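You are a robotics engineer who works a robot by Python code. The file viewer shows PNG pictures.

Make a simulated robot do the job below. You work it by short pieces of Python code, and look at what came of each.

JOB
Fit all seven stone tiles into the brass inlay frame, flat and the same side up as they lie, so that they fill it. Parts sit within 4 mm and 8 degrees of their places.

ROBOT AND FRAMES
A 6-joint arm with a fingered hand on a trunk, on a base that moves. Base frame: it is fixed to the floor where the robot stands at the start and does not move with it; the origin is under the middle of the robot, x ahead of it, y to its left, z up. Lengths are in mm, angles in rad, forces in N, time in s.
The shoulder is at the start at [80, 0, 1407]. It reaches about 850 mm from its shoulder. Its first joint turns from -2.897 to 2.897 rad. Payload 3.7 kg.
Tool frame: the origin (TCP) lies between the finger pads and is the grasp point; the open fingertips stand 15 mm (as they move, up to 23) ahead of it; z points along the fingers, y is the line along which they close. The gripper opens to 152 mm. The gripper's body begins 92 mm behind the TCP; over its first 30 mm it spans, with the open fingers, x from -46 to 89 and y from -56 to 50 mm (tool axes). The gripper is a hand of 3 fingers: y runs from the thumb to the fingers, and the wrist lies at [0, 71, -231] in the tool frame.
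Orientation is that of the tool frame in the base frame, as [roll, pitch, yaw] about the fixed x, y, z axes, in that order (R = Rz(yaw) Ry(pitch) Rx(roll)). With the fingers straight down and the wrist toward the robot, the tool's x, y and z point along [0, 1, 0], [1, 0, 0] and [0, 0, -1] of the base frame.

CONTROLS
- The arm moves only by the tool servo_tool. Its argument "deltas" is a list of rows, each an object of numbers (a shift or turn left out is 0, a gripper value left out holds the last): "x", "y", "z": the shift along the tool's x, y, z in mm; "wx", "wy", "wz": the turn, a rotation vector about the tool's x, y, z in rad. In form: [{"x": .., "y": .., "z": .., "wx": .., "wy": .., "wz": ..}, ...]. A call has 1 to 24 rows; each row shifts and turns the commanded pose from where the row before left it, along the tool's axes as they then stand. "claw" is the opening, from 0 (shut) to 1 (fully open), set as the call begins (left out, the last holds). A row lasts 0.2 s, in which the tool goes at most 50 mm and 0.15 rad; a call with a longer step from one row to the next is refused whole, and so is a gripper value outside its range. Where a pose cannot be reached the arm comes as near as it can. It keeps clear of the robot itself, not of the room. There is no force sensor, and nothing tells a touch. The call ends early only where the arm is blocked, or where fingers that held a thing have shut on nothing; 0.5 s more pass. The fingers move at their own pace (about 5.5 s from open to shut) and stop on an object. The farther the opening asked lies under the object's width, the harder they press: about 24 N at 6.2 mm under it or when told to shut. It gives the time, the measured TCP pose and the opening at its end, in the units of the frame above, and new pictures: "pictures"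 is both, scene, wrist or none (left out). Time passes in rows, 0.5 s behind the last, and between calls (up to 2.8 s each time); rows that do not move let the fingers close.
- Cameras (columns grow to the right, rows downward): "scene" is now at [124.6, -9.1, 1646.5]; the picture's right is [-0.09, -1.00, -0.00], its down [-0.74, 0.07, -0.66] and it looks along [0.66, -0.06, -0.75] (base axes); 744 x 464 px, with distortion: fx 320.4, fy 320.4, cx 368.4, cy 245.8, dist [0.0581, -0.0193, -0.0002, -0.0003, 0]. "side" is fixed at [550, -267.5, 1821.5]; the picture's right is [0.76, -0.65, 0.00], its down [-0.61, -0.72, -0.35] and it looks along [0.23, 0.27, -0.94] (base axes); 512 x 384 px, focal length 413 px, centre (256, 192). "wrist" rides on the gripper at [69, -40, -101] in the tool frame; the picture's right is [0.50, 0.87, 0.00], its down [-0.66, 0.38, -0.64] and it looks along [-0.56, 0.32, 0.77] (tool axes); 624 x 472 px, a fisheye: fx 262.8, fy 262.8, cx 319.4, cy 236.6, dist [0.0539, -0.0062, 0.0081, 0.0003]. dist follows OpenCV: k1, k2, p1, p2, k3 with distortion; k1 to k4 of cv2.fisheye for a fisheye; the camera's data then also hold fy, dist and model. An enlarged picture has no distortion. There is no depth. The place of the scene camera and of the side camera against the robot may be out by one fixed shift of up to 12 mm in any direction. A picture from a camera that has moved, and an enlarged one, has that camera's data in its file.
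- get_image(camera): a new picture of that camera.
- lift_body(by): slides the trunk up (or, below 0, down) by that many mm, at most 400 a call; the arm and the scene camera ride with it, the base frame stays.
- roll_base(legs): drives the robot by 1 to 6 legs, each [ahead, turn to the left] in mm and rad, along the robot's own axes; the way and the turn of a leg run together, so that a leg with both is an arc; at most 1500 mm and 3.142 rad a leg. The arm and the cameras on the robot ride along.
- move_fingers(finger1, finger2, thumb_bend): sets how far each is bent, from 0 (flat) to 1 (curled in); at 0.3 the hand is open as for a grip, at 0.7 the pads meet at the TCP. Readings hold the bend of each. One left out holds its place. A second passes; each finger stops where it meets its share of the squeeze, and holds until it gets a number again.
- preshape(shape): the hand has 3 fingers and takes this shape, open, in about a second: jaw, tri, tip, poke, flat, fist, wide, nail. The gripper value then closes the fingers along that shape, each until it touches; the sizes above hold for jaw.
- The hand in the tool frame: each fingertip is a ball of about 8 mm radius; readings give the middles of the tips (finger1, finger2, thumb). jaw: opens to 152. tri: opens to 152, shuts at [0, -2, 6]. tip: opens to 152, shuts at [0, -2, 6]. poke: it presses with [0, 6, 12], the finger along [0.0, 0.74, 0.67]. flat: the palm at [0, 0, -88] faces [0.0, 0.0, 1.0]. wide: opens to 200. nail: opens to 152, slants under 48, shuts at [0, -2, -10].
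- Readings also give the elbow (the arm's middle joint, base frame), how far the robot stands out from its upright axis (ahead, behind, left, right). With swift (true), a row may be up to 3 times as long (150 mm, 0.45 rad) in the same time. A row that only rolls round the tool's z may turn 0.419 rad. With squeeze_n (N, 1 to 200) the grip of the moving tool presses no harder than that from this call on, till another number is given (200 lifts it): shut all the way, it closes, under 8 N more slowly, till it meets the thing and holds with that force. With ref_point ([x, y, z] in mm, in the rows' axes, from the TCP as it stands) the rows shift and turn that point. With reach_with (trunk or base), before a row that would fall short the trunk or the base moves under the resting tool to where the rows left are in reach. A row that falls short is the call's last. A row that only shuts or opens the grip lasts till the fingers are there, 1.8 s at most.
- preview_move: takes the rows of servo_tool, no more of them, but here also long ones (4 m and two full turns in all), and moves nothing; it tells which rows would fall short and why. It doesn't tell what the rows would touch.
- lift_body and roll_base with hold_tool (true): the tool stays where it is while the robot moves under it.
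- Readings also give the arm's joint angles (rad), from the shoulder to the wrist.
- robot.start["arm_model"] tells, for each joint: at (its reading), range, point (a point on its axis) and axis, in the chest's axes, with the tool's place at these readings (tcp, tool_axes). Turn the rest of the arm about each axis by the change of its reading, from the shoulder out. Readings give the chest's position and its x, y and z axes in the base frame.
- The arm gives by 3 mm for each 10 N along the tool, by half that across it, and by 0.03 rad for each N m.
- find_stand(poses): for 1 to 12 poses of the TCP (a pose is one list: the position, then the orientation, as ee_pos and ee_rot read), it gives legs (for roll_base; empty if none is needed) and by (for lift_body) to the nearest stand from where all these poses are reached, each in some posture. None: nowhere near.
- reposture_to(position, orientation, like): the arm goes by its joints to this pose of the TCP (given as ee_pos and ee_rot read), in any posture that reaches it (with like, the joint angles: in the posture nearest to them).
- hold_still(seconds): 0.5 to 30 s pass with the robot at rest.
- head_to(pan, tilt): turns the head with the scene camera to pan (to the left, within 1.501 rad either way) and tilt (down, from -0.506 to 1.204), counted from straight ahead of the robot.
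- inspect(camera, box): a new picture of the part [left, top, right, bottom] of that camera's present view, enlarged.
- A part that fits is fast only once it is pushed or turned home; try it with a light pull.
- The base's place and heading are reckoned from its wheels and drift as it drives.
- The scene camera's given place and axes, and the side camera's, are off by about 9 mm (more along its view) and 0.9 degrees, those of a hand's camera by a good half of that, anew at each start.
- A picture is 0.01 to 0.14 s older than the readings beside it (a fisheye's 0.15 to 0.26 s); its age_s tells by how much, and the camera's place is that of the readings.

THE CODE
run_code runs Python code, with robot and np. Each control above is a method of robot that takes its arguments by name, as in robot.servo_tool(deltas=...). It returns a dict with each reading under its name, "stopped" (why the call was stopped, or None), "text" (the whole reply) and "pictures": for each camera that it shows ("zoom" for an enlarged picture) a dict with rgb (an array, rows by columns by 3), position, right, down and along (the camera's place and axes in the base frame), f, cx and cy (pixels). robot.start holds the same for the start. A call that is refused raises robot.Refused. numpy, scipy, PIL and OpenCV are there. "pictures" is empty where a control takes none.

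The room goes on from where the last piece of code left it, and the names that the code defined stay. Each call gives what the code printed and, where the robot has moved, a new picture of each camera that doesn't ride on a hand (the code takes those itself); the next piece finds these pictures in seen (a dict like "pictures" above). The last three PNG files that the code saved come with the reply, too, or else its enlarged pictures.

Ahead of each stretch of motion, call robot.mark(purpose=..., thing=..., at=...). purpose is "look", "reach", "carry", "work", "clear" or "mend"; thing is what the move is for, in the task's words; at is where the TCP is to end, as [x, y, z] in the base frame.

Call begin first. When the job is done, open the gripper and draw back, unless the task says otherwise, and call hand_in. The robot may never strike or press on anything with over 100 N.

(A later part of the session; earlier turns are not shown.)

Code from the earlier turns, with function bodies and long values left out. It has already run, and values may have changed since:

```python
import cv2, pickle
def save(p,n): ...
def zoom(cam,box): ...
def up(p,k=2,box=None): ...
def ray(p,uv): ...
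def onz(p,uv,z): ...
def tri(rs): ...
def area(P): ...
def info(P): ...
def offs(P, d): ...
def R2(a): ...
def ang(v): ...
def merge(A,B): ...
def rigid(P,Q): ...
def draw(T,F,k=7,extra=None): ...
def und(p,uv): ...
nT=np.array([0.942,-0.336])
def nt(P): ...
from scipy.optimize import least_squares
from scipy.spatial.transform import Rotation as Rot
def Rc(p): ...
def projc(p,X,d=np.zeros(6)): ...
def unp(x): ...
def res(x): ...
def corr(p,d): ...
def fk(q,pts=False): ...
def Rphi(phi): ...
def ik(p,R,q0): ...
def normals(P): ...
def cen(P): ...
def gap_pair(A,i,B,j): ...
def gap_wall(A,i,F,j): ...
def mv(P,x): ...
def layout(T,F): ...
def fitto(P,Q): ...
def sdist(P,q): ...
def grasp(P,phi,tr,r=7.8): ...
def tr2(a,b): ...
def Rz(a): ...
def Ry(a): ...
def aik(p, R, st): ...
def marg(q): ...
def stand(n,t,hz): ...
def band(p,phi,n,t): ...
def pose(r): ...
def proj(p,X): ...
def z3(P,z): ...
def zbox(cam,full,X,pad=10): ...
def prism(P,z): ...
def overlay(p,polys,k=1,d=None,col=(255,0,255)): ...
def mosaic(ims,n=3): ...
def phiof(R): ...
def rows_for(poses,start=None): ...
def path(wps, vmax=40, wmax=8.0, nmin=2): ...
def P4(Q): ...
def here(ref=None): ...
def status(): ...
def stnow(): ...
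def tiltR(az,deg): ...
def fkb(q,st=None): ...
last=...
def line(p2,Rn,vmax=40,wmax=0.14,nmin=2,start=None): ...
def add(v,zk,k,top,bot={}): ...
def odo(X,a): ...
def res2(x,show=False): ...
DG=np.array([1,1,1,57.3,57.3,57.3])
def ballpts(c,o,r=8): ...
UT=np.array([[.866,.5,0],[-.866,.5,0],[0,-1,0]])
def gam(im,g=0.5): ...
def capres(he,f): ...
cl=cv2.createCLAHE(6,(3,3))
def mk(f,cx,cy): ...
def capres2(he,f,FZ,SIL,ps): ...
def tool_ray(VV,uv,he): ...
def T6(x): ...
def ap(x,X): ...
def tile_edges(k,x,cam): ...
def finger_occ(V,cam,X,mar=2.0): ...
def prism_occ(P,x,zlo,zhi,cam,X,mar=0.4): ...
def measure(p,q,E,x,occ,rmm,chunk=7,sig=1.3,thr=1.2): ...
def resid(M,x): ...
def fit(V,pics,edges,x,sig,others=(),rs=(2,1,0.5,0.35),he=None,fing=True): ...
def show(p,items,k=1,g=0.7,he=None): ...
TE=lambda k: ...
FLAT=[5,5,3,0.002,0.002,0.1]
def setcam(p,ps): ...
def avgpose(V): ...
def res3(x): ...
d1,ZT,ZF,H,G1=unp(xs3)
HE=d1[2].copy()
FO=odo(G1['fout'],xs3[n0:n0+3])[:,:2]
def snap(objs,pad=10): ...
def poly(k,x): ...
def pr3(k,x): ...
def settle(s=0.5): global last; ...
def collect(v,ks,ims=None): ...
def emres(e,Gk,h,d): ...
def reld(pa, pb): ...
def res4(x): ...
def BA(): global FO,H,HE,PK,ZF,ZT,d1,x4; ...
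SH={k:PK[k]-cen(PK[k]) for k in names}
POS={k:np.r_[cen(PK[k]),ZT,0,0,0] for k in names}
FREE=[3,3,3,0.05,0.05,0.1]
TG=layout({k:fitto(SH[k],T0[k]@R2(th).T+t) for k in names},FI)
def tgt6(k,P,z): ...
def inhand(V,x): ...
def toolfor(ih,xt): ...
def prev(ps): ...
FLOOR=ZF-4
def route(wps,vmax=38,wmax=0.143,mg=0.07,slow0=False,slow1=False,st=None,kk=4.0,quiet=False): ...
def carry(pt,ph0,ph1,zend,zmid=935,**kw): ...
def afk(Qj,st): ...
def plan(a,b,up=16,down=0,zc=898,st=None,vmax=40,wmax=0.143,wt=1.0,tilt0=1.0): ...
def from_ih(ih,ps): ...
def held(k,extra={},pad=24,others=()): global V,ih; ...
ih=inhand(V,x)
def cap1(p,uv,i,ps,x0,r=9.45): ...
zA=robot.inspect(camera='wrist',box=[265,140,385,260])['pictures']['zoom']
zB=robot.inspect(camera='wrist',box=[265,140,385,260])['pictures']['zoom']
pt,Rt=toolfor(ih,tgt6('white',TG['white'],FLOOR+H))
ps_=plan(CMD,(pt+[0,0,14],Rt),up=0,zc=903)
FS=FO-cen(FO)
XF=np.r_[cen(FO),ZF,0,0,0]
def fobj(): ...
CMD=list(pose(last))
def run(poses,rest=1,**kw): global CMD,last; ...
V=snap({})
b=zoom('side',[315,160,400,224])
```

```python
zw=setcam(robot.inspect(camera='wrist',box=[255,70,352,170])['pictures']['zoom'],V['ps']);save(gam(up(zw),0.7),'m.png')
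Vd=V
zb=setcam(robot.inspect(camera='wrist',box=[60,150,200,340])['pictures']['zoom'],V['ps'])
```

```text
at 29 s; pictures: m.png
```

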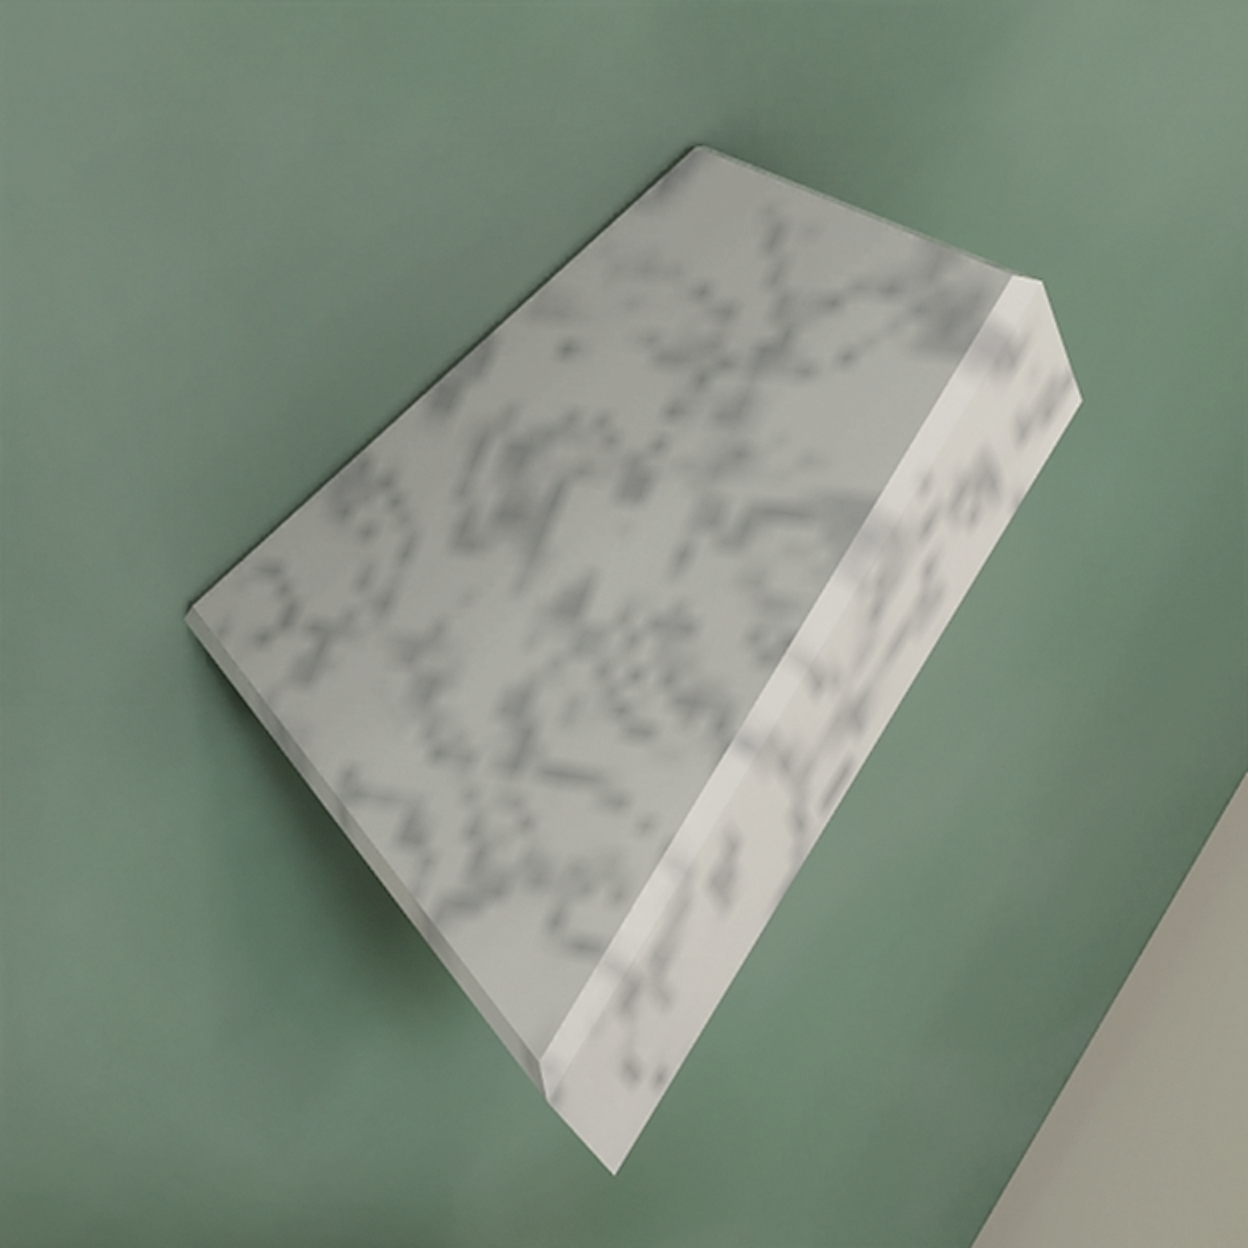

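```python
uv=np.array([(614,1176),(1082,400),(549,1099),(1043,281),(186,620),(194,605),(540,1061),(1011,275),(697,147)])/2
Pw=SH['white'];q=corr(zw,HE)
def wpts(h,cw,ch): return np.r_[z3(Pw[[1,2]],0),z3(Pw[[1,2,0]],-h),z3(offs(Pw,-cw),-h-ch)]
K=np.array([[q['f'],0,q['cx']],[0,q['f'],q['cy']],[0,0,1]])
ok,rv,tv=cv2.solvePnP(wpts(9.5,1.5,1.5),uv,K,None,flags=cv2.SOLVEPNP_EPNP)
Rw=Rc(q)@cv2.Rodrigues(rv)[0];tw=Rc(q)@tv.ravel()+q['position']
o=least_squares(lambda x:(proj(q,wpts(*x[6:])@Rot.from_rotvec(x[:3]).as_matrix().T+x[3:6])-uv).ravel(),np.r_[Rot.from_matrix(Rw).as_rotvec(),tw,9.5,1.5,1.5])
Rw=Rot.from_rotvec(o.x[:3]).as_matrix();tw=o.x[3:6];print(o.x[6:],o.fun);print('top normal',Rw[:,2]);Xw=np.r_[z3(Pw,0),z3(Pw,-9.5)]@Rw.T+tw;print(Xw,nt(Xw))
print('wall line',nt(onz(corr(V['full'],HE),und(V['full'],np.array([(878,2),(760,205),(640,390),(539,570)])/2),Xw[:,2].min())))
```

```text
[9.48 1.06 1.25] [ 0.54 -0.79  0.17  0.13 -0.31  0.87 -0.39  0.11 -0.32 -0.18  0.24  0.3  -0.28 -0.42  0.7  -0.05 -0.33 -0.  ]
top normal [ 0.52 -0.85 -0.  ]
[[ 959.73 -168.65  848.04]
 [ 960.36 -168.37  894.32]
 [1003.18 -142.12  873.24]
 [ 996.01 -146.45  848.12]
 [ 954.77 -160.55  848.06]
 [ 955.4  -160.27  894.34]
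 [ 998.22 -134.02  873.26]
 [ 991.05 -138.35  848.14]] [[960.73 163.6 ]
 [961.23 164.07]
 [992.75 203.19]
 [987.45 196.7 ]
 [953.34 169.57]
 [953.84 170.04]
 [985.35 209.15]
 [980.06 202.67]]
wall line [[1061.98  297.08]
 [1067.71  193.61]
 [1060.93   67.24]
 [1063.38 -172.27]]
at 29 s; pictures: none, as the robot has not moved
```

```python
CH=1.15;HB=H+CH;LOW=17.6;ZTAB=848.1
nw=Rw[:,2].copy();nw[2]=0;uw=(Xw[3]-Xw[0]);uw[2]=0;uw/=np.linalg.norm(uw)
pb=Xw[0]+uw*28+nw*31;pb[2]=884;Rb_=tiltR(-33,16)@Rphi(306);pe=pb-nw*36
print(pb,nt(pb),aik(pb,Rb_,stnow()),aik(pe,Rb_,stnow()))
def handpts(rho):
    kn=62+(rho-37)*(0.38 if rho<37 else 0.13);ch=np.array([(40,-95),(kn,-42),(rho+14,-8),(rho+1.5,8)]);pts=np.concatenate([np.linspace(ch[j],ch[j+1],6) for j in range(3)])
    rad=np.r_[np.full(6,12),np.linspace(13,11,6),np.linspace(11,10,6)]
    Cc=np.concatenate([np.outer(pts[:,0],UT[i])+np.outer(pts[:,1],[0,0,1]) for i in range(3)]+[[[0,0,-115],[82,-47,-112]]]);return Cc,np.r_[rad,rad,rad,58,22]
ps_=plan(CMD,(pb,Rb_),up=0,down=40,zc=912)
Cc,rad=handpts(8);TP=np.concatenate([np.linspace(Xw[i],Xw[j],15) for i in range(8) for j in range(i)])
def clr(ps): 
    for p,R in ps:
        Y=p+Cc@R.T;yield int((np.linalg.norm(Y[:,None]-TP[None],axis=2).min(1)-rad).min()),int(1062-(Y[:,:2]@nT+rad).max())
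print(list(clr(ps_)));pl=line(pe,Rb_,vmax=7,start=ps_[-1]);print(list(clr(pl)));prev(ps_+pl)
```

```text
[ 999.79 -180.48  884.  ] [[1002.45  165.92]] None [ 0.14  0.89  0.    0.84 -0.41 -0.84 -2.52]
rows 27 max tilt 40 min margin -1.00 max n 1002 wrist z 1205 end q None 
 low [908 918 924 925 926 927 928 929 932 934 936 936 937 938 939 939 938 933 926 915 903 892 884 875 866 857 853]
[(36, 94), (48, 95), (56, 97), (60, 104), (63, 107), (69, 111), (77, 117), (86, 125), (96, 135), (108, 146), (118, 156), (126, 165), (131, 166), (130, 160), (126, 149), (118, 135), (105, 117), (84, 99), (59, 80), (34, 62), (24, 40), (27, 17), (20, 17), (14, 17), (8, 17), (3, 17), (1, 17)]
[(0, 19), (-4, 24), (-9, 29), (-9, 33), (-9, 38), (-9, 43), (-8, 45)]
would fall short: row 19 (row 19: the arm is stretched; short by 4.0 mm and 0.0 rad; another posture of the arm reaches the last pose; with reach_with the robot looks for a place from which the rows are in reach)
at 29 s; pictures: scene, side
```

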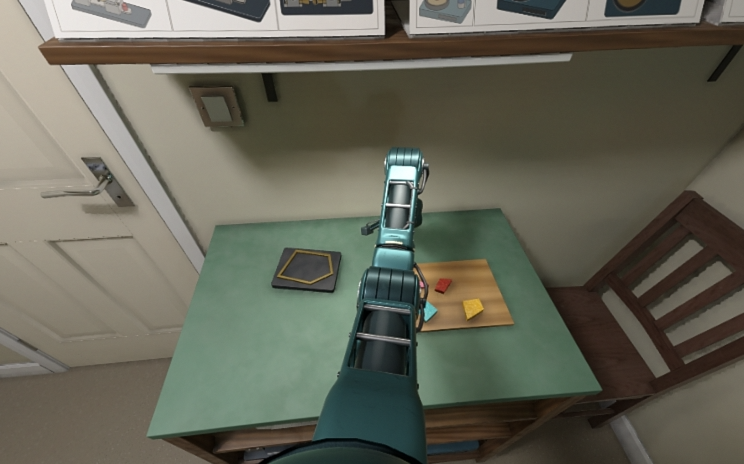

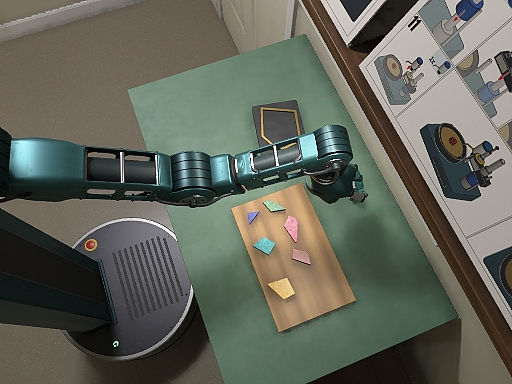

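```python
pb=Xw[0]+uw*30+nw*33;pb[2]=886
ps_=plan(CMD,(pb+[0,0,65],Rb_),up=0,zc=915);print(list(clr(ps_)))
st2=stnow();st2[3]-=65;print(aik(pb,Rb_,st2),list(clr([(pb,Rb_)])))
if prev(ps_):
    robot.mark(purpose='mend',thing='white stone tile',at=list(map(float,pb)))
    run(ps_,rest=0)
    def trunk(by,hold=False):
        global last,CMD
        last=robot.lift_body(by=float(by),hold_tool=hold)
        if not hold: CMD[0]=CMD[0]+[0,0,by]
        status()
    if not last['stopped']: trunk(-65)
V=snap({});save(overlay(V['full'],[Xw[:4],Xw[4:]],2),'w.png')
```

```text
rows 23 max tilt 40 min margin 0.08 max n 1005 wrist z 1205 end q [ 0.17  1.1   0.    0.63 -0.38 -0.83 -2.56] 
 low [909 924 931 933 933 933 933 933 933 934 935 935 934 932 929 924 919 915 914 915 915 917 920]
[(38, 94), (53, 93), (63, 94), (67, 100), (69, 104), (72, 108), (78, 114), (85, 121), (93, 131), (101, 139), (109, 147), (117, 154), (121, 160), (120, 155), (114, 147), (105, 136), (93, 123), (76, 107), (56, 89), (37, 71), (29, 52), (40, 25), (50, 14)]
[ 0.17  1.1   0.    0.63 -0.38 -0.83 -2.56] [(3, 14)]
every row is in reach
t 34.5 stop None p [1001.6 -182.2  951.8] phi -54.93 err [-0.94 -1.06  0.8 ] [-0.11 -0.23 -0.12] 
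  gap 0.3 [0.7, 0.7, 0.7] [[7.2, 4.1, 5.7], [-6.9, 4.0, 5.8], [0.3, -7.1, 5.7]] 
  q [0.175, 1.098, 0.0, 0.641, -0.379, -0.838, -2.56] chest [325.9, 226.4, 1270.0]
t 35.9 stop None p [1002.2 -181.6  886.2] phi -54.93 err [-0.34 -0.46  0.2 ] [-0.11 -0.23 -0.12] 
  gap 1.1 [0.7, 0.7, 0.7] [[7.2, 4.1, 5.7], [-6.9, 4.0, 5.8], [0.5, -8.0, 5.6]] 
  q [0.175, 1.098, 0.0, 0.644, -0.379, -0.841, -2.56] chest [326.8, 226.3, 1204.1]
at 36 s; pictures: scene, side, w.png
```

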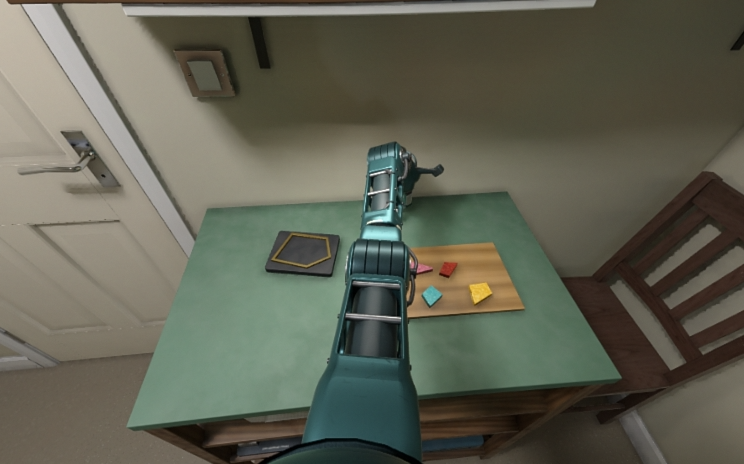

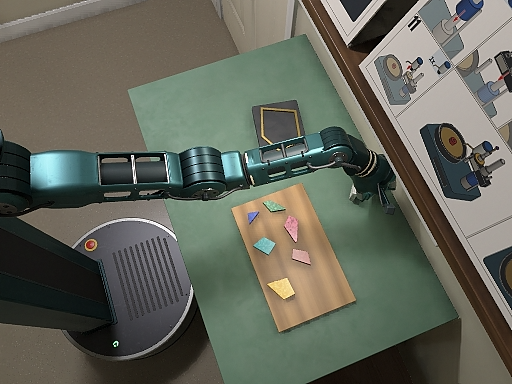

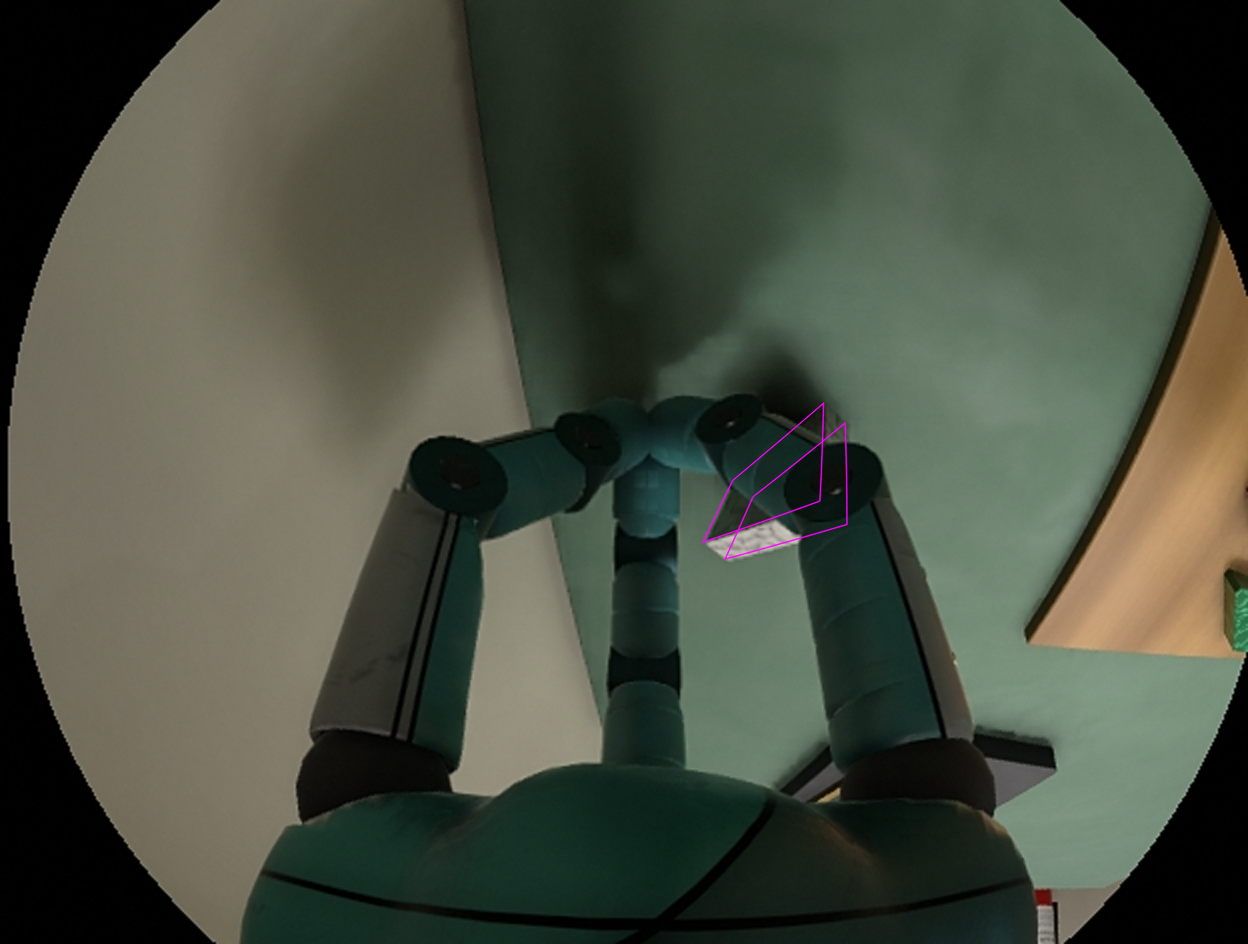

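```python
robot.mark(purpose='mend',thing='white stone tile',at=list(map(float,pb-nw*30)))
run(line(pb-nw*30,Rb_,vmax=6),rest=2)
V=snap({});save(overlay(V['full'],[Xw[:4],Xw[4:]],2),'w.png')
```

```text
t 37.7 stop None p [ 986.6 -156.   887.3] phi -54.91 err [-0.29 -0.45  1.3 ] [-0.02 -0.16 -0.11] 
  gap 1.2 [0.7, 0.7, 0.69] [[7.2, 4.1, 5.7], [-6.9, 4.0, 5.8], [0.5, -8.0, 5.6]] 
  q [0.148, 0.956, 0.0, 0.949, -0.358, -1.005, -2.606] chest [326.9, 226.2, 1204.1]
at 38 s; pictures: scene, side, w.png
```

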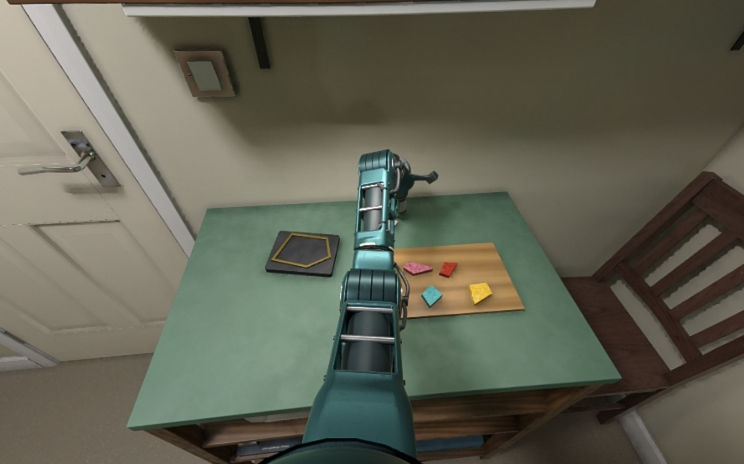

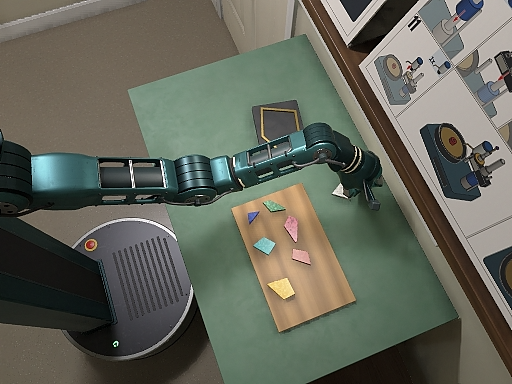

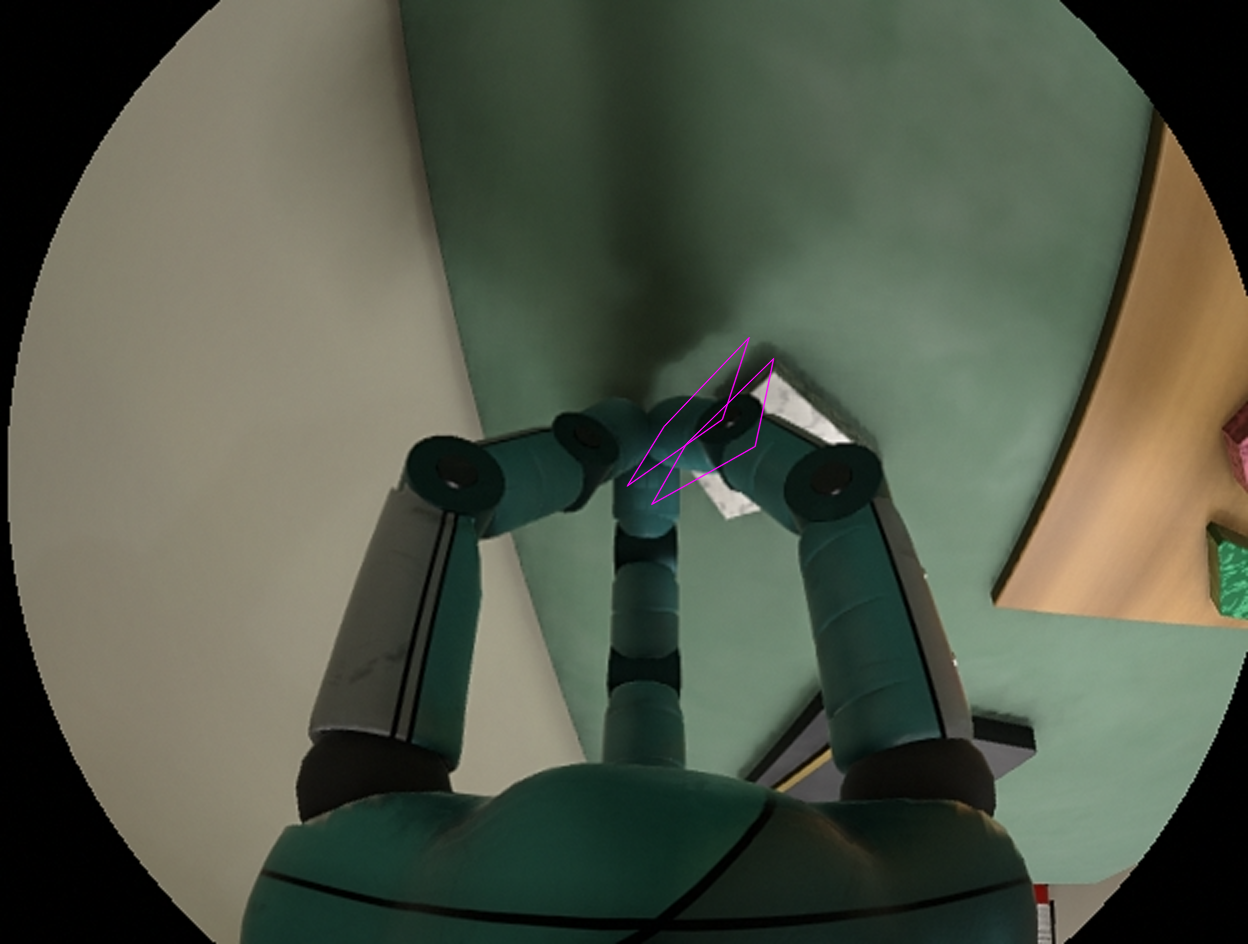

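```python
fc=corr(V['full'],HE);Xc=onz(fc,und(fc,np.array([(773,373),(728,518)])/2),ZTAB+HB);print(Xc,np.linalg.norm(Xc[0]-Xc[1]),np.linalg.norm(Pw[0]-Pw[2]))
th,t,e=rigid(Pw[[0,2]],Xc[:,:2]);xw=np.r_[t,ZTAB+HB,0,0,th]
V=snap({'white':pr3('white',xw)},pad=20)
x,M,s=fit(V,[V['z']['white']],TE('white'),xw,[3,3,0.7,0.002,0.002,0.05]);print(x*DG,s);xw=x;POS['white']=x
save(show(V['z']['white'],[(TE('white'),x,M)],1),'m.png')
for dph in (0,-8):
    ph=17.4+np.degrees(xw[5])+dph;g=grasp(poly('white',xw)[:,:2],ph,(0,1,3),8)
    for j in range(3): print((ph+120*j)%360,g['c'],aik([*g['c'],862],Rphi(ph+120*j),stnow()),aik([*cen(TG['white']),882],Rphi(32.3+dph+120*j+120),stnow()))
```

```text
[[ 954.05 -160.85  858.79]
 [ 982.57 -113.36  858.79]] 55.396855044221304 56.80062400272083
[ 961.97 -133.47  858.64    0.02   -0.01 -176.9 ] {'n': 11, 'med': 0.032, 'sd': array([0.16, 0.29, 0.68, 0.11, 0.11, 0.3 ])}
200.51181646587062 [ 960.59 -134.96] None None
320.51181646587065 [ 960.59 -134.96] [ 0.18  1.08  0.    0.69 -0.12 -1.08 -2.96] [-0.28  1.02  0.    0.9  -0.71 -1.77 -1.88]
80.51181646587062 [ 960.59 -134.96] None [-0.06  0.88  0.    1.21  0.5  -1.58  2.43]
192.51181646587062 [ 959.38 -134.05] None None
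312.51181646587065 [ 959.38 -134.05] [ 0.16  1.09  0.    0.68 -0.23 -1.1  -2.78] [-0.28  1.07  0.    0.79 -0.72 -1.81 -1.74]
72.51181646587062 [ 959.38 -134.05] None [-0.08  0.86  0.    1.26  0.42 -1.54  2.56]
at 38 s; pictures: m.png
```

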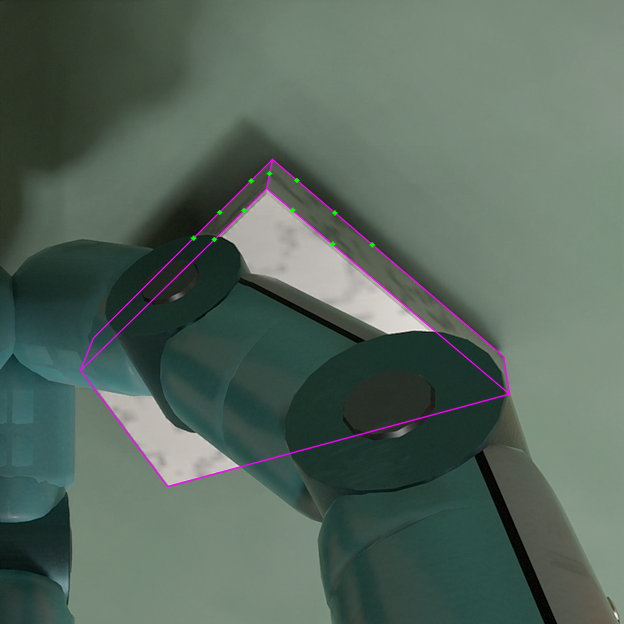

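```python
g=grasp(poly('white',xw)[:,:2],318-120,(0,1,3),8)
robot.mark(purpose='mend',thing='white stone tile',at=[float(g['c'][0]),float(g['c'][1]),862.0])
run(line([*g['c'],889],Rphi(318)),rest=0,claw=0.4)
last=robot.preshape(shape='nail');status()
run(line([*g['c'],886],Rphi(318),nmin=17),rest=2,claw=48/152)
V=snap({'white':pr3('white',xw)},pad=40)
x,M,s=fit(V,[V['z']['white']],TE('white'),xw,FLAT);print(x*DG,s)
save(up(V['full']),'w.png');b=zoom('side',[300,155,385,219]);save(gam(up(b),0.6),'m.png')
```

```text
t 38.9 stop None p [ 959.4 -135.6  889.7] phi -42.18 err [-0.81 -0.92  0.7 ] [-0.26 -0.2  -0.18] 
  gap 63.1 [0.54, 0.53, 0.53] [[32.6, 18.1, 6.6], [-35.5, 20.8, 6.2], [0.3, -39.7, 5.8]] 
  q [0.169, 1.091, 0.0, 0.775, -0.155, -1.178, -2.913] chest [326.9, 226.3, 1204.1]
t 39.8 stop None p [ 959.2 -135.7  889.4] phi -42.35 err [-1.01 -1.02  0.4 ] [-0.17 -0.28 -0.35] 
  gap 144.6 [0.3, 0.31, 0.32] [[72.2, 42.2, 6.2], [-72.3, 41.2, 6.9], [0.5, -82.4, 7.0]] 
  q [0.169, 1.089, 0.0, 0.777, -0.155, -1.178, -2.911] chest [326.9, 226.2, 1204.1]
t 45.7 stop None p [ 959.2 -135.   886. ] phi -42.35 err [-1.01 -0.32  0.  ] [-0.17 -0.28 -0.35] 
  gap 48.4 [0.62, 0.62, 0.48] [[28.1, 15.3, -9.3], [-28.1, 15.5, -9.8], [0.2, -32.0, -10.2]] 
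  q [0.171, 1.087, 0.0, 0.768, -0.155, -1.168, -2.909] chest [326.9, 226.2, 1204.1]
[ 961.73 -132.56  858.44    0.07    0.02 -176.87] {'n': 28, 'med': 0.018, 'sd': array([0.04, 0.09, 0.16, 0.11, 0.1 , 0.12])}
(384, 512, 3) {'position': array([ 550. , -267.5, 1821.5]), 'right': array([ 0.76, -0.65,  0.  ]), 'down': array([-0.61, -0.72, -0.35]), 'along': array([ 0.23,  0.27, -0.94]), 'f': 2477.6, 'cx': -263.0, 'cy': 222.0, 'age_s': 0.086}
at 46 s; pictures: scene, side, w.png, m.png
```

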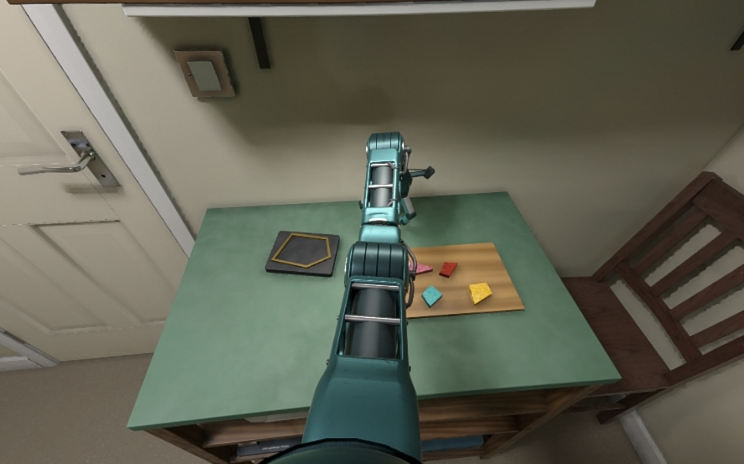

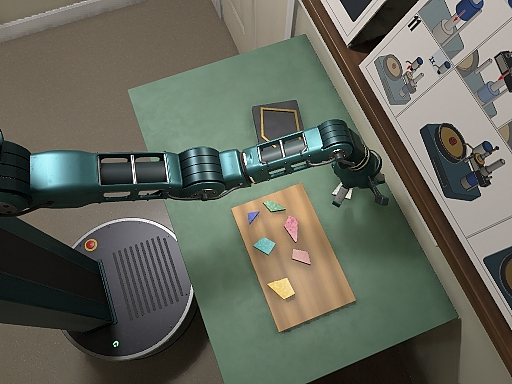

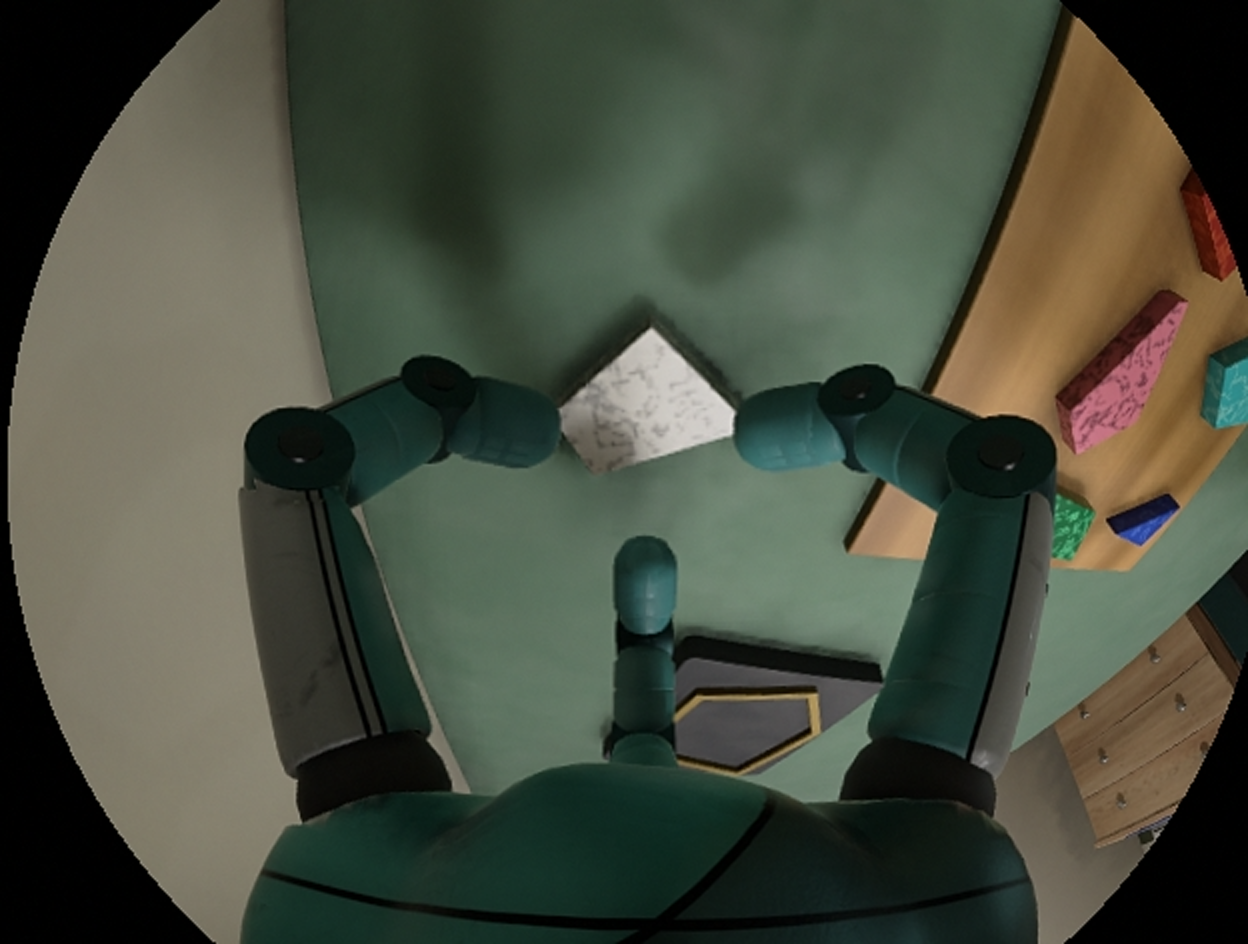

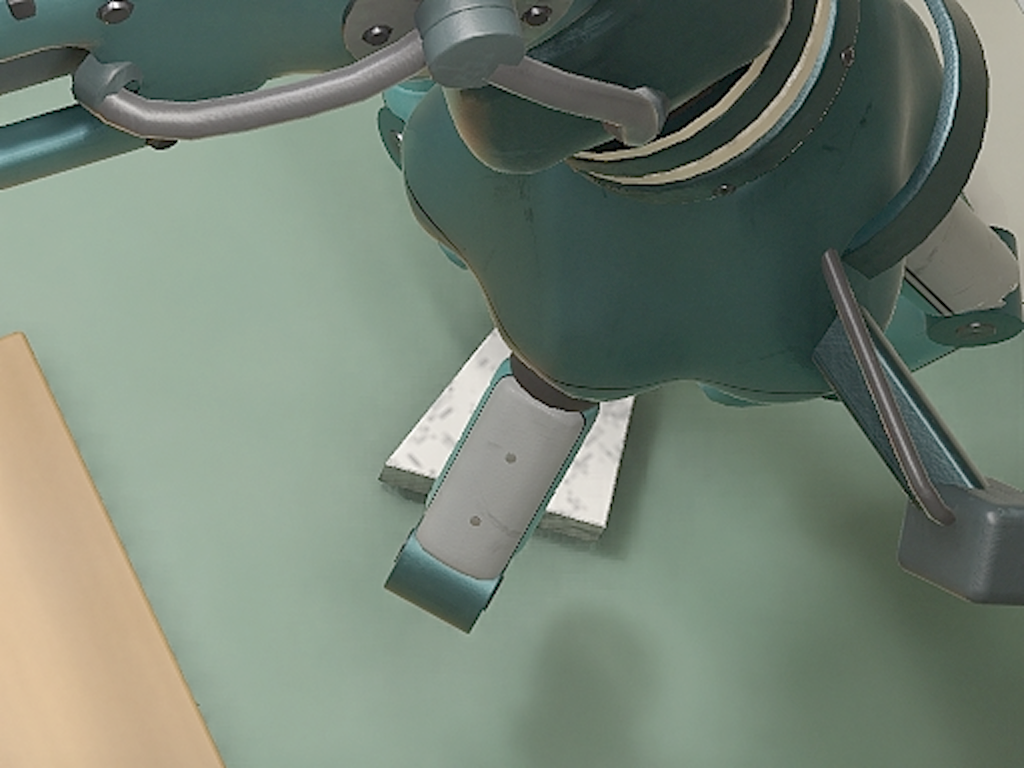

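```python
xw=x.copy();fc=corr(V['full'],HE);tips=V['ps'][0]+(UT*32.1+[0,0,-9.8])@V['ps'][1].T
F3=[setcam(zbox('wrist',fc,ballpts(c-[0,0,2],fc['position']),16),V['ps']) for c in tips];V3=V
save(np.hstack([gam(overlay(z,[ballpts(c,fc['position'])]),0.5) for z,c in zip(F3,tips)]),'m.png')
save(np.hstack([cl.apply(z['rgb'][:,:,1].copy()) for z in F3]),'f2.png')
```

```text
at 46 s; pictures: m.png, f2.png
```

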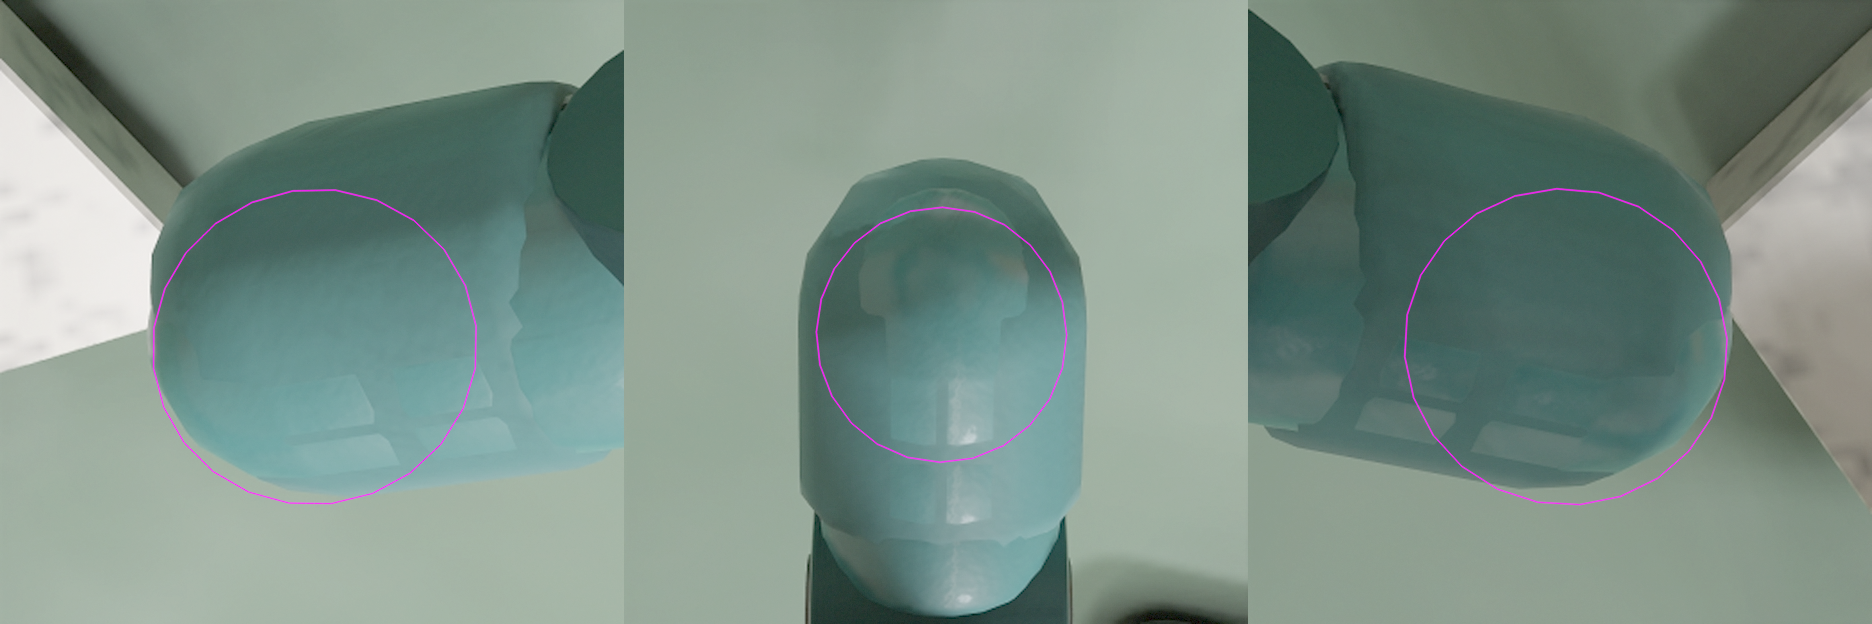

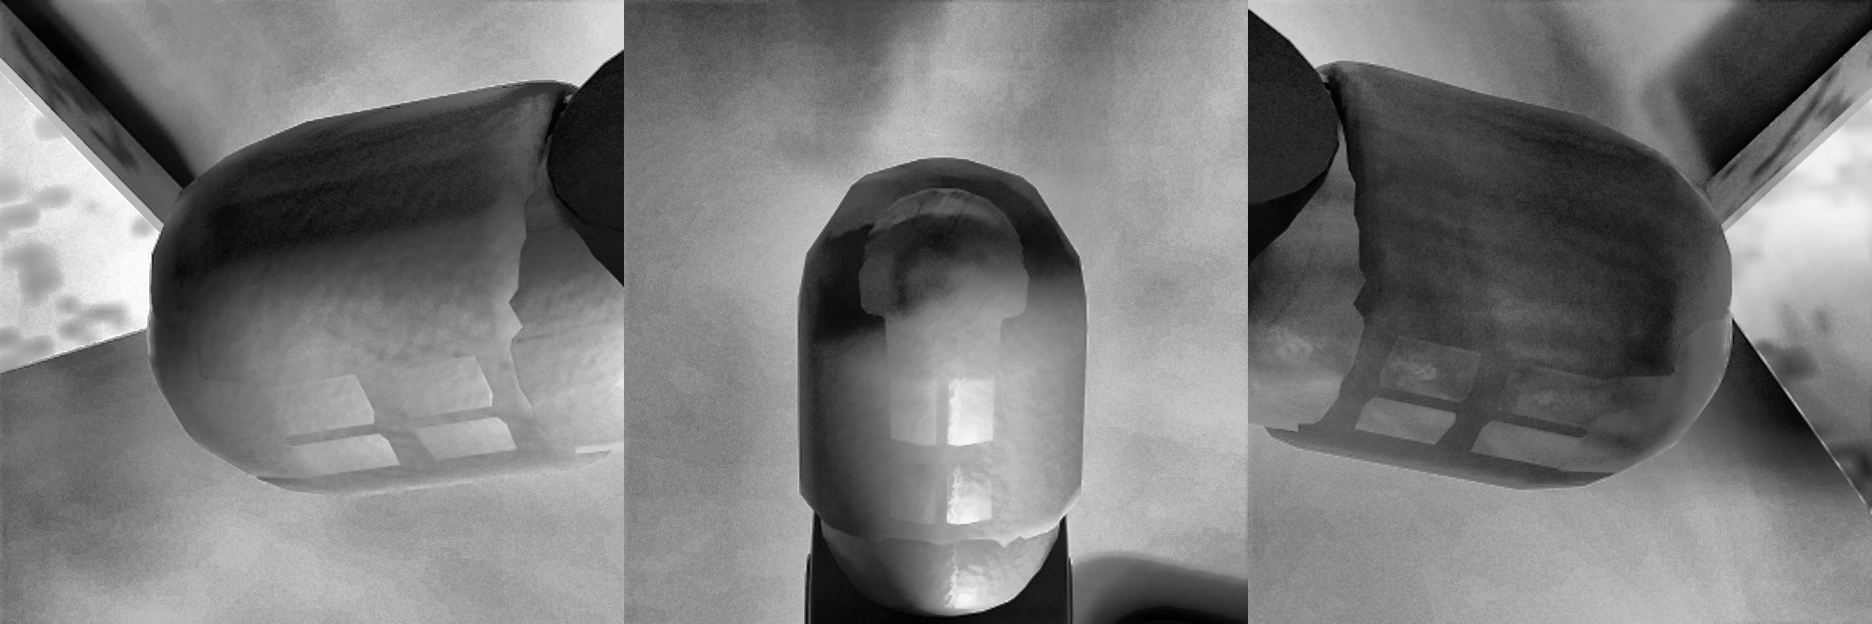

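```python
g=grasp(poly('white',xw)[:,:2],318-120,(0,1,3),8);print(g)
run(line([*g['c'],849.0],Rphi(318),vmax=10),rest=3)
def look(k,x0_,sig=FLAT,pad=34,img=True,**kw):
    global V
    V=snap({k:pr3(k,x0_)},pad=pad)
    x,M,s=fit(V,[V['z'][k]],TE(k),x0_,sig,**kw);print(k,x*DG,'d',(x-x0_)*DG,s and (s['n'],s['med']),'in hand',inhand(V,x)[1],'avg-cmd',V['avg'][0]-CMD[0])
    if img: save(show(V['z'][k],[(TE(k),x,M)],1),'m.png')
    return x
def finger_occ(V,cam,X,mar=1.5):
    p,R=pose(V['r']);o_=R.T@(cam-p);Xt=(X-p)@R;D=Xt-o_;Ln=np.linalg.norm(D,axis=1);D/=Ln[:,None];occ=np.zeros(len(X),bool)
    for i in range(3):
        tip=np.array(V['r']['fingertips'][i]);rho=tip@UT[i]
        if tip[2]<-3: ch=np.array([(40,-95),(68+(rho-32)*0.6,-46),(rho+21,-16),(rho+1.3,-6.5)])
        else: ch=np.array([(40,-95),(62+(rho-37)*(0.3 if rho<37 else 0.13),-44),(rho+13,-12),(rho+1.5,8.3)])
        pts=np.concatenate([np.linspace(ch[j],ch[j+1],12) for j in range(3)]);Cc=np.outer(pts[:,0],UT[i])+np.outer(pts[:,1],[0,0,1])-o_
        rad=np.r_[np.full(12,11),np.linspace(12.5,11.5,12),np.linspace(11.5,9.3,12)]+mar
        s=np.minimum(D@Cc.T,Ln[:,None]);dist=np.linalg.norm(Cc[None]-s[:,:,None]*D[:,None],axis=2);occ|=(dist<rad).any(1)
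    return occ
x=look('white',xw)
```

```text
{'c': array([ 959.97, -133.77]), 'rho': np.float64(27.91486936263573), 'B': array([[ 933.42, -142.39],
       [ 965.77, -106.46],
       [ 980.72, -152.44]]), 'mar': array([20.59, 16.35, 15.55]), 'dev': array([ 13.43,  21.51, -15.62]), 'phi': 198, 'tr': (0, 1, 3)}
t 47.4 stop None p [ 960.1 -135.1  849. ] phi -42.35 err [ 0.13 -1.33  0.  ] [-0.17 -0.28 -0.35] 
  gap 48.5 [0.62, 0.62, 0.48] [[28.1, 15.3, -9.3], [-28.1, 15.5, -9.8], [0.2, -32.0, -10.2]] 
  q [0.169, 1.063, 0.0, 0.681, -0.166, -1.056, -2.889] chest [326.9, 226.2, 1204.1]
white [ 961.29 -132.83  858.72    0.14    0.06 -176.91] d [-0.45 -0.27  0.28  0.07  0.04 -0.04] (34, 0.025) in hand [-1.6  -0.39 -9.71] avg-cmd [ 0.44 -0.67  0.49]
at 47 s; pictures: scene, side, m.png
```

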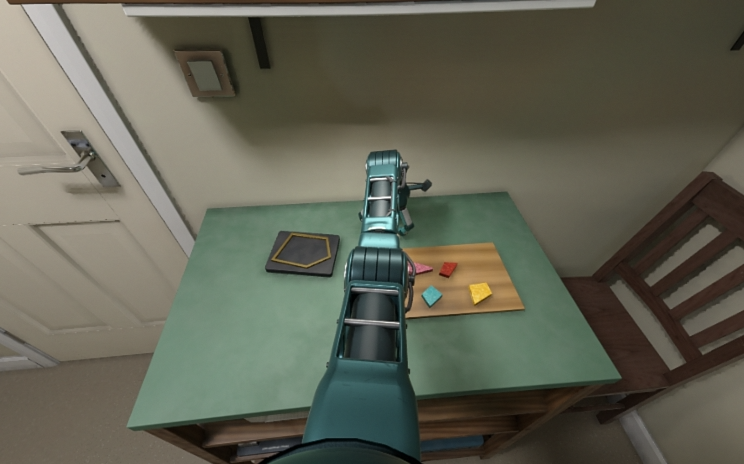

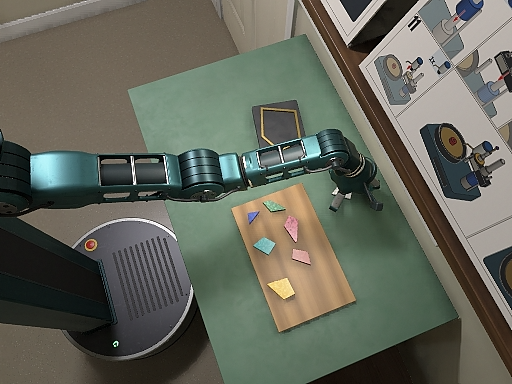

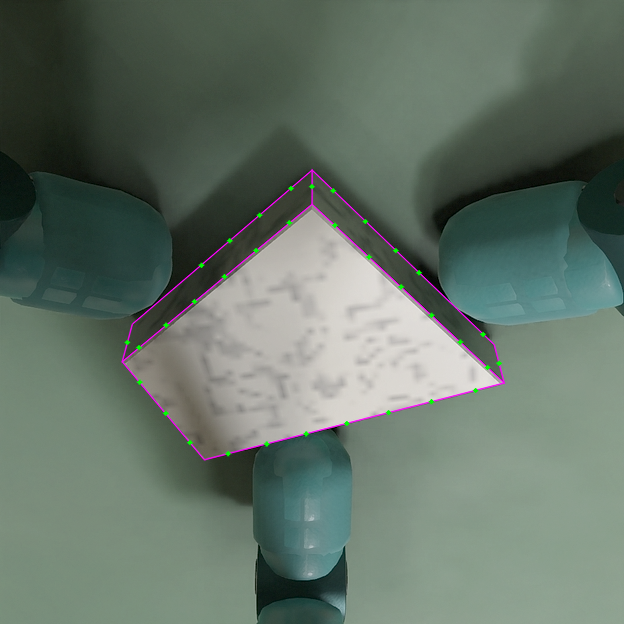

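```python
xw=x.copy()
run([],rest=1,claw=0,squeeze_n=5)
x=look('white',xw,FREE)
settle(1.0)
x=look('white',x,FREE);ih=inhand(V,x)
def tiprep(k):
    for i in range(3):
        loc=ih[0].T@(np.array(last['fingertips'][i])-ih[1]);print('  tip',i,'outside %.1f above %.1f'%(sdist(SH[k],loc[:2]),loc[2]),end='')
    print()
tiprep('white')
```

```text
t 48.7 stop None p [ 959.9 -135.1  848.6] phi -42.35 err [-0.07 -1.33 -0.4 ] [-0.17 -0.28 -0.35] 
  gap 36.9 [0.66, 0.66, 0.52] [[22.5, 13.0, -10.5], [-22.0, 13.6, -9.4], [0.9, -26.6, -10.9]] 
  q [0.169, 1.063, 0.0, 0.679, -0.166, -1.056, -2.889] chest [326.9, 226.2, 1204.1]
white [ 962.12 -132.74  859.79    0.31    0.88 -177.74] d [ 0.84  0.09  1.07  0.17  0.82 -0.83] (26, 0.012) in hand [ -2.22  -0.96 -10.78] avg-cmd [ 0.26 -0.66  0.09]
t 49.7 stop None p [ 960.  -135.1  848.7] phi -42.35 err [ 0.03 -1.33 -0.3 ] [-0.17 -0.28 -0.35] 
  gap 36.4 [0.66, 0.66, 0.52] [[22.5, 13.0, -9.5], [-22.0, 13.6, -9.4], [0.9, -26.6, -10.9]] 
  q [0.169, 1.063, 0.0, 0.681, -0.166, -1.056, -2.889] chest [326.9, 226.2, 1204.1]
white [ 962.   -132.66  859.28    1.19    0.65 -177.92] d [-0.12  0.08 -0.51  0.88 -0.23 -0.18] (26, 0.009) in hand [ -2.2   -0.81 -10.27] avg-cmd [ 0.37 -0.67  0.19]
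  tip 0 outside 6.4 above -1.0  tip 1 outside 6.6 above -1.4  tip 2 outside 6.6 above 1.4
at 50 s; pictures: scene, side, m.png
```

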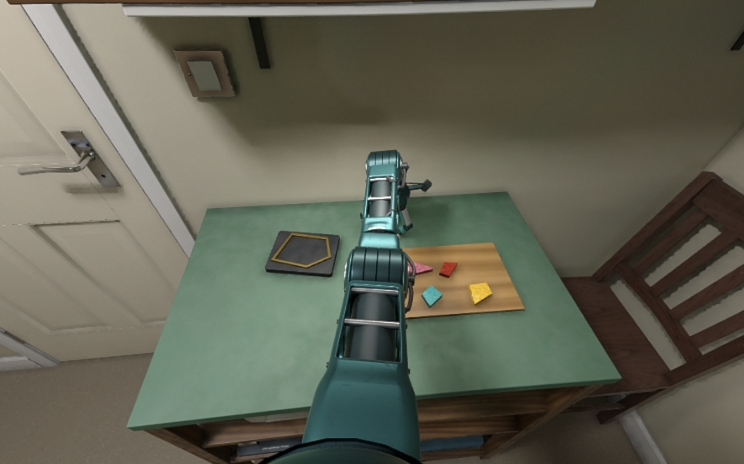

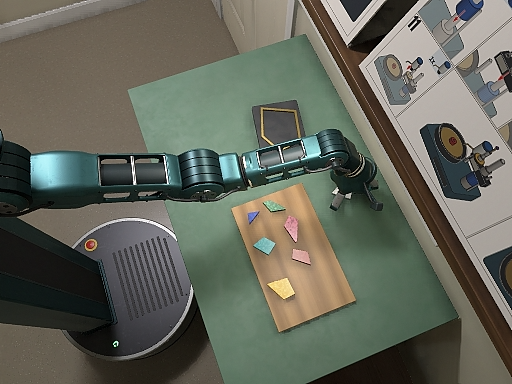

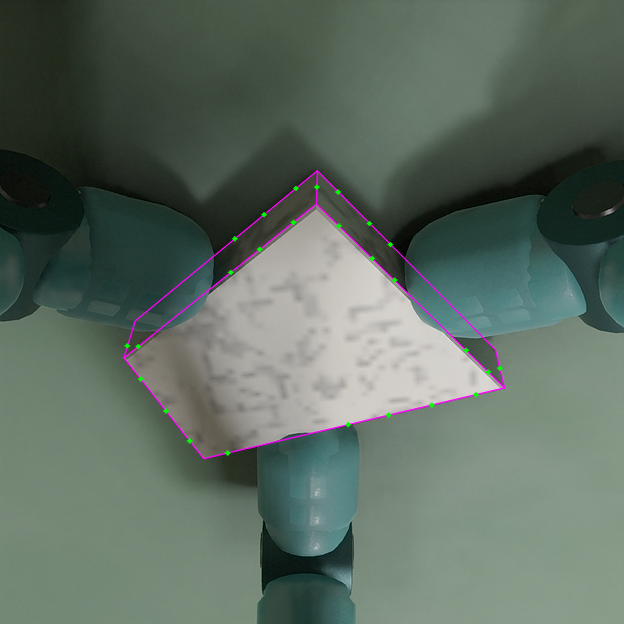

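```python
robot.mark(purpose='carry',thing='white stone tile',at=[969.0,91.0,868.0])
run(line(CMD[0]+[0,0,8],CMD[1],nmin=1),rest=1)
x,M=held('white');tiprep('white')
settle(1.0)
x,M=held('white');tiprep('white');save(show(V['z']['white'],[(TE('white'),x,M)],1),'m.png')
```

```text
t 50.3 stop None p [ 960.  -135.7  856.8] phi -42.35 err [ 0.03 -1.93 -0.2 ] [-0.25 -0.28 -0.35] 
  gap 36.2 [0.66, 0.66, 0.52] [[22.5, 13.0, -9.5], [-22.0, 13.6, -9.4], [0.9, -26.6, -10.9]] 
  q [0.169, 1.065, 0.0, 0.707, -0.162, -1.084, -2.894] chest [326.8, 226.3, 1204.1]
held white in hand [ -2.23  -0.84 -10.22] moved [-0.03 -0.03  0.06] [-0.04  0.05  0.01] tilt in hand [ 0.3  -1.62] {'n': 26, 'med': 0.011, 'sd': array([0.04, 0.12, 0.16, 0.25, 0.16, 0.11])}
  tip 0 outside 6.4 above -1.0  tip 1 outside 6.6 above -1.3  tip 2 outside 6.6 above 1.4
t 51.3 stop None p [ 959.9 -135.7  856.4] phi -42.24 err [-0.07 -1.93 -0.6 ] [-0.21 -0.24 -0.24] 
  gap 36.2 [0.66, 0.66, 0.52] [[22.5, 13.0, -9.5], [-22.0, 13.6, -9.4], [0.9, -26.6, -10.9]] 
  q [0.169, 1.065, 0.0, 0.705, -0.162, -1.084, -2.894] chest [326.9, 226.2, 1204.1]
held white in hand [ -2.17  -0.84 -10.32] moved [ 0.05 -0.   -0.1 ] [ 0.01 -0.01 -0.  ] tilt in hand [ 0.3  -1.61] {'n': 26, 'med': 0.012, 'sd': array([0.04, 0.12, 0.16, 0.25, 0.16, 0.11])}
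  tip 0 outside 6.4 above -1.1  tip 1 outside 6.6 above -1.4  tip 2 outside 6.6 above 1.3
at 51 s; pictures: scene, side, m.png
```

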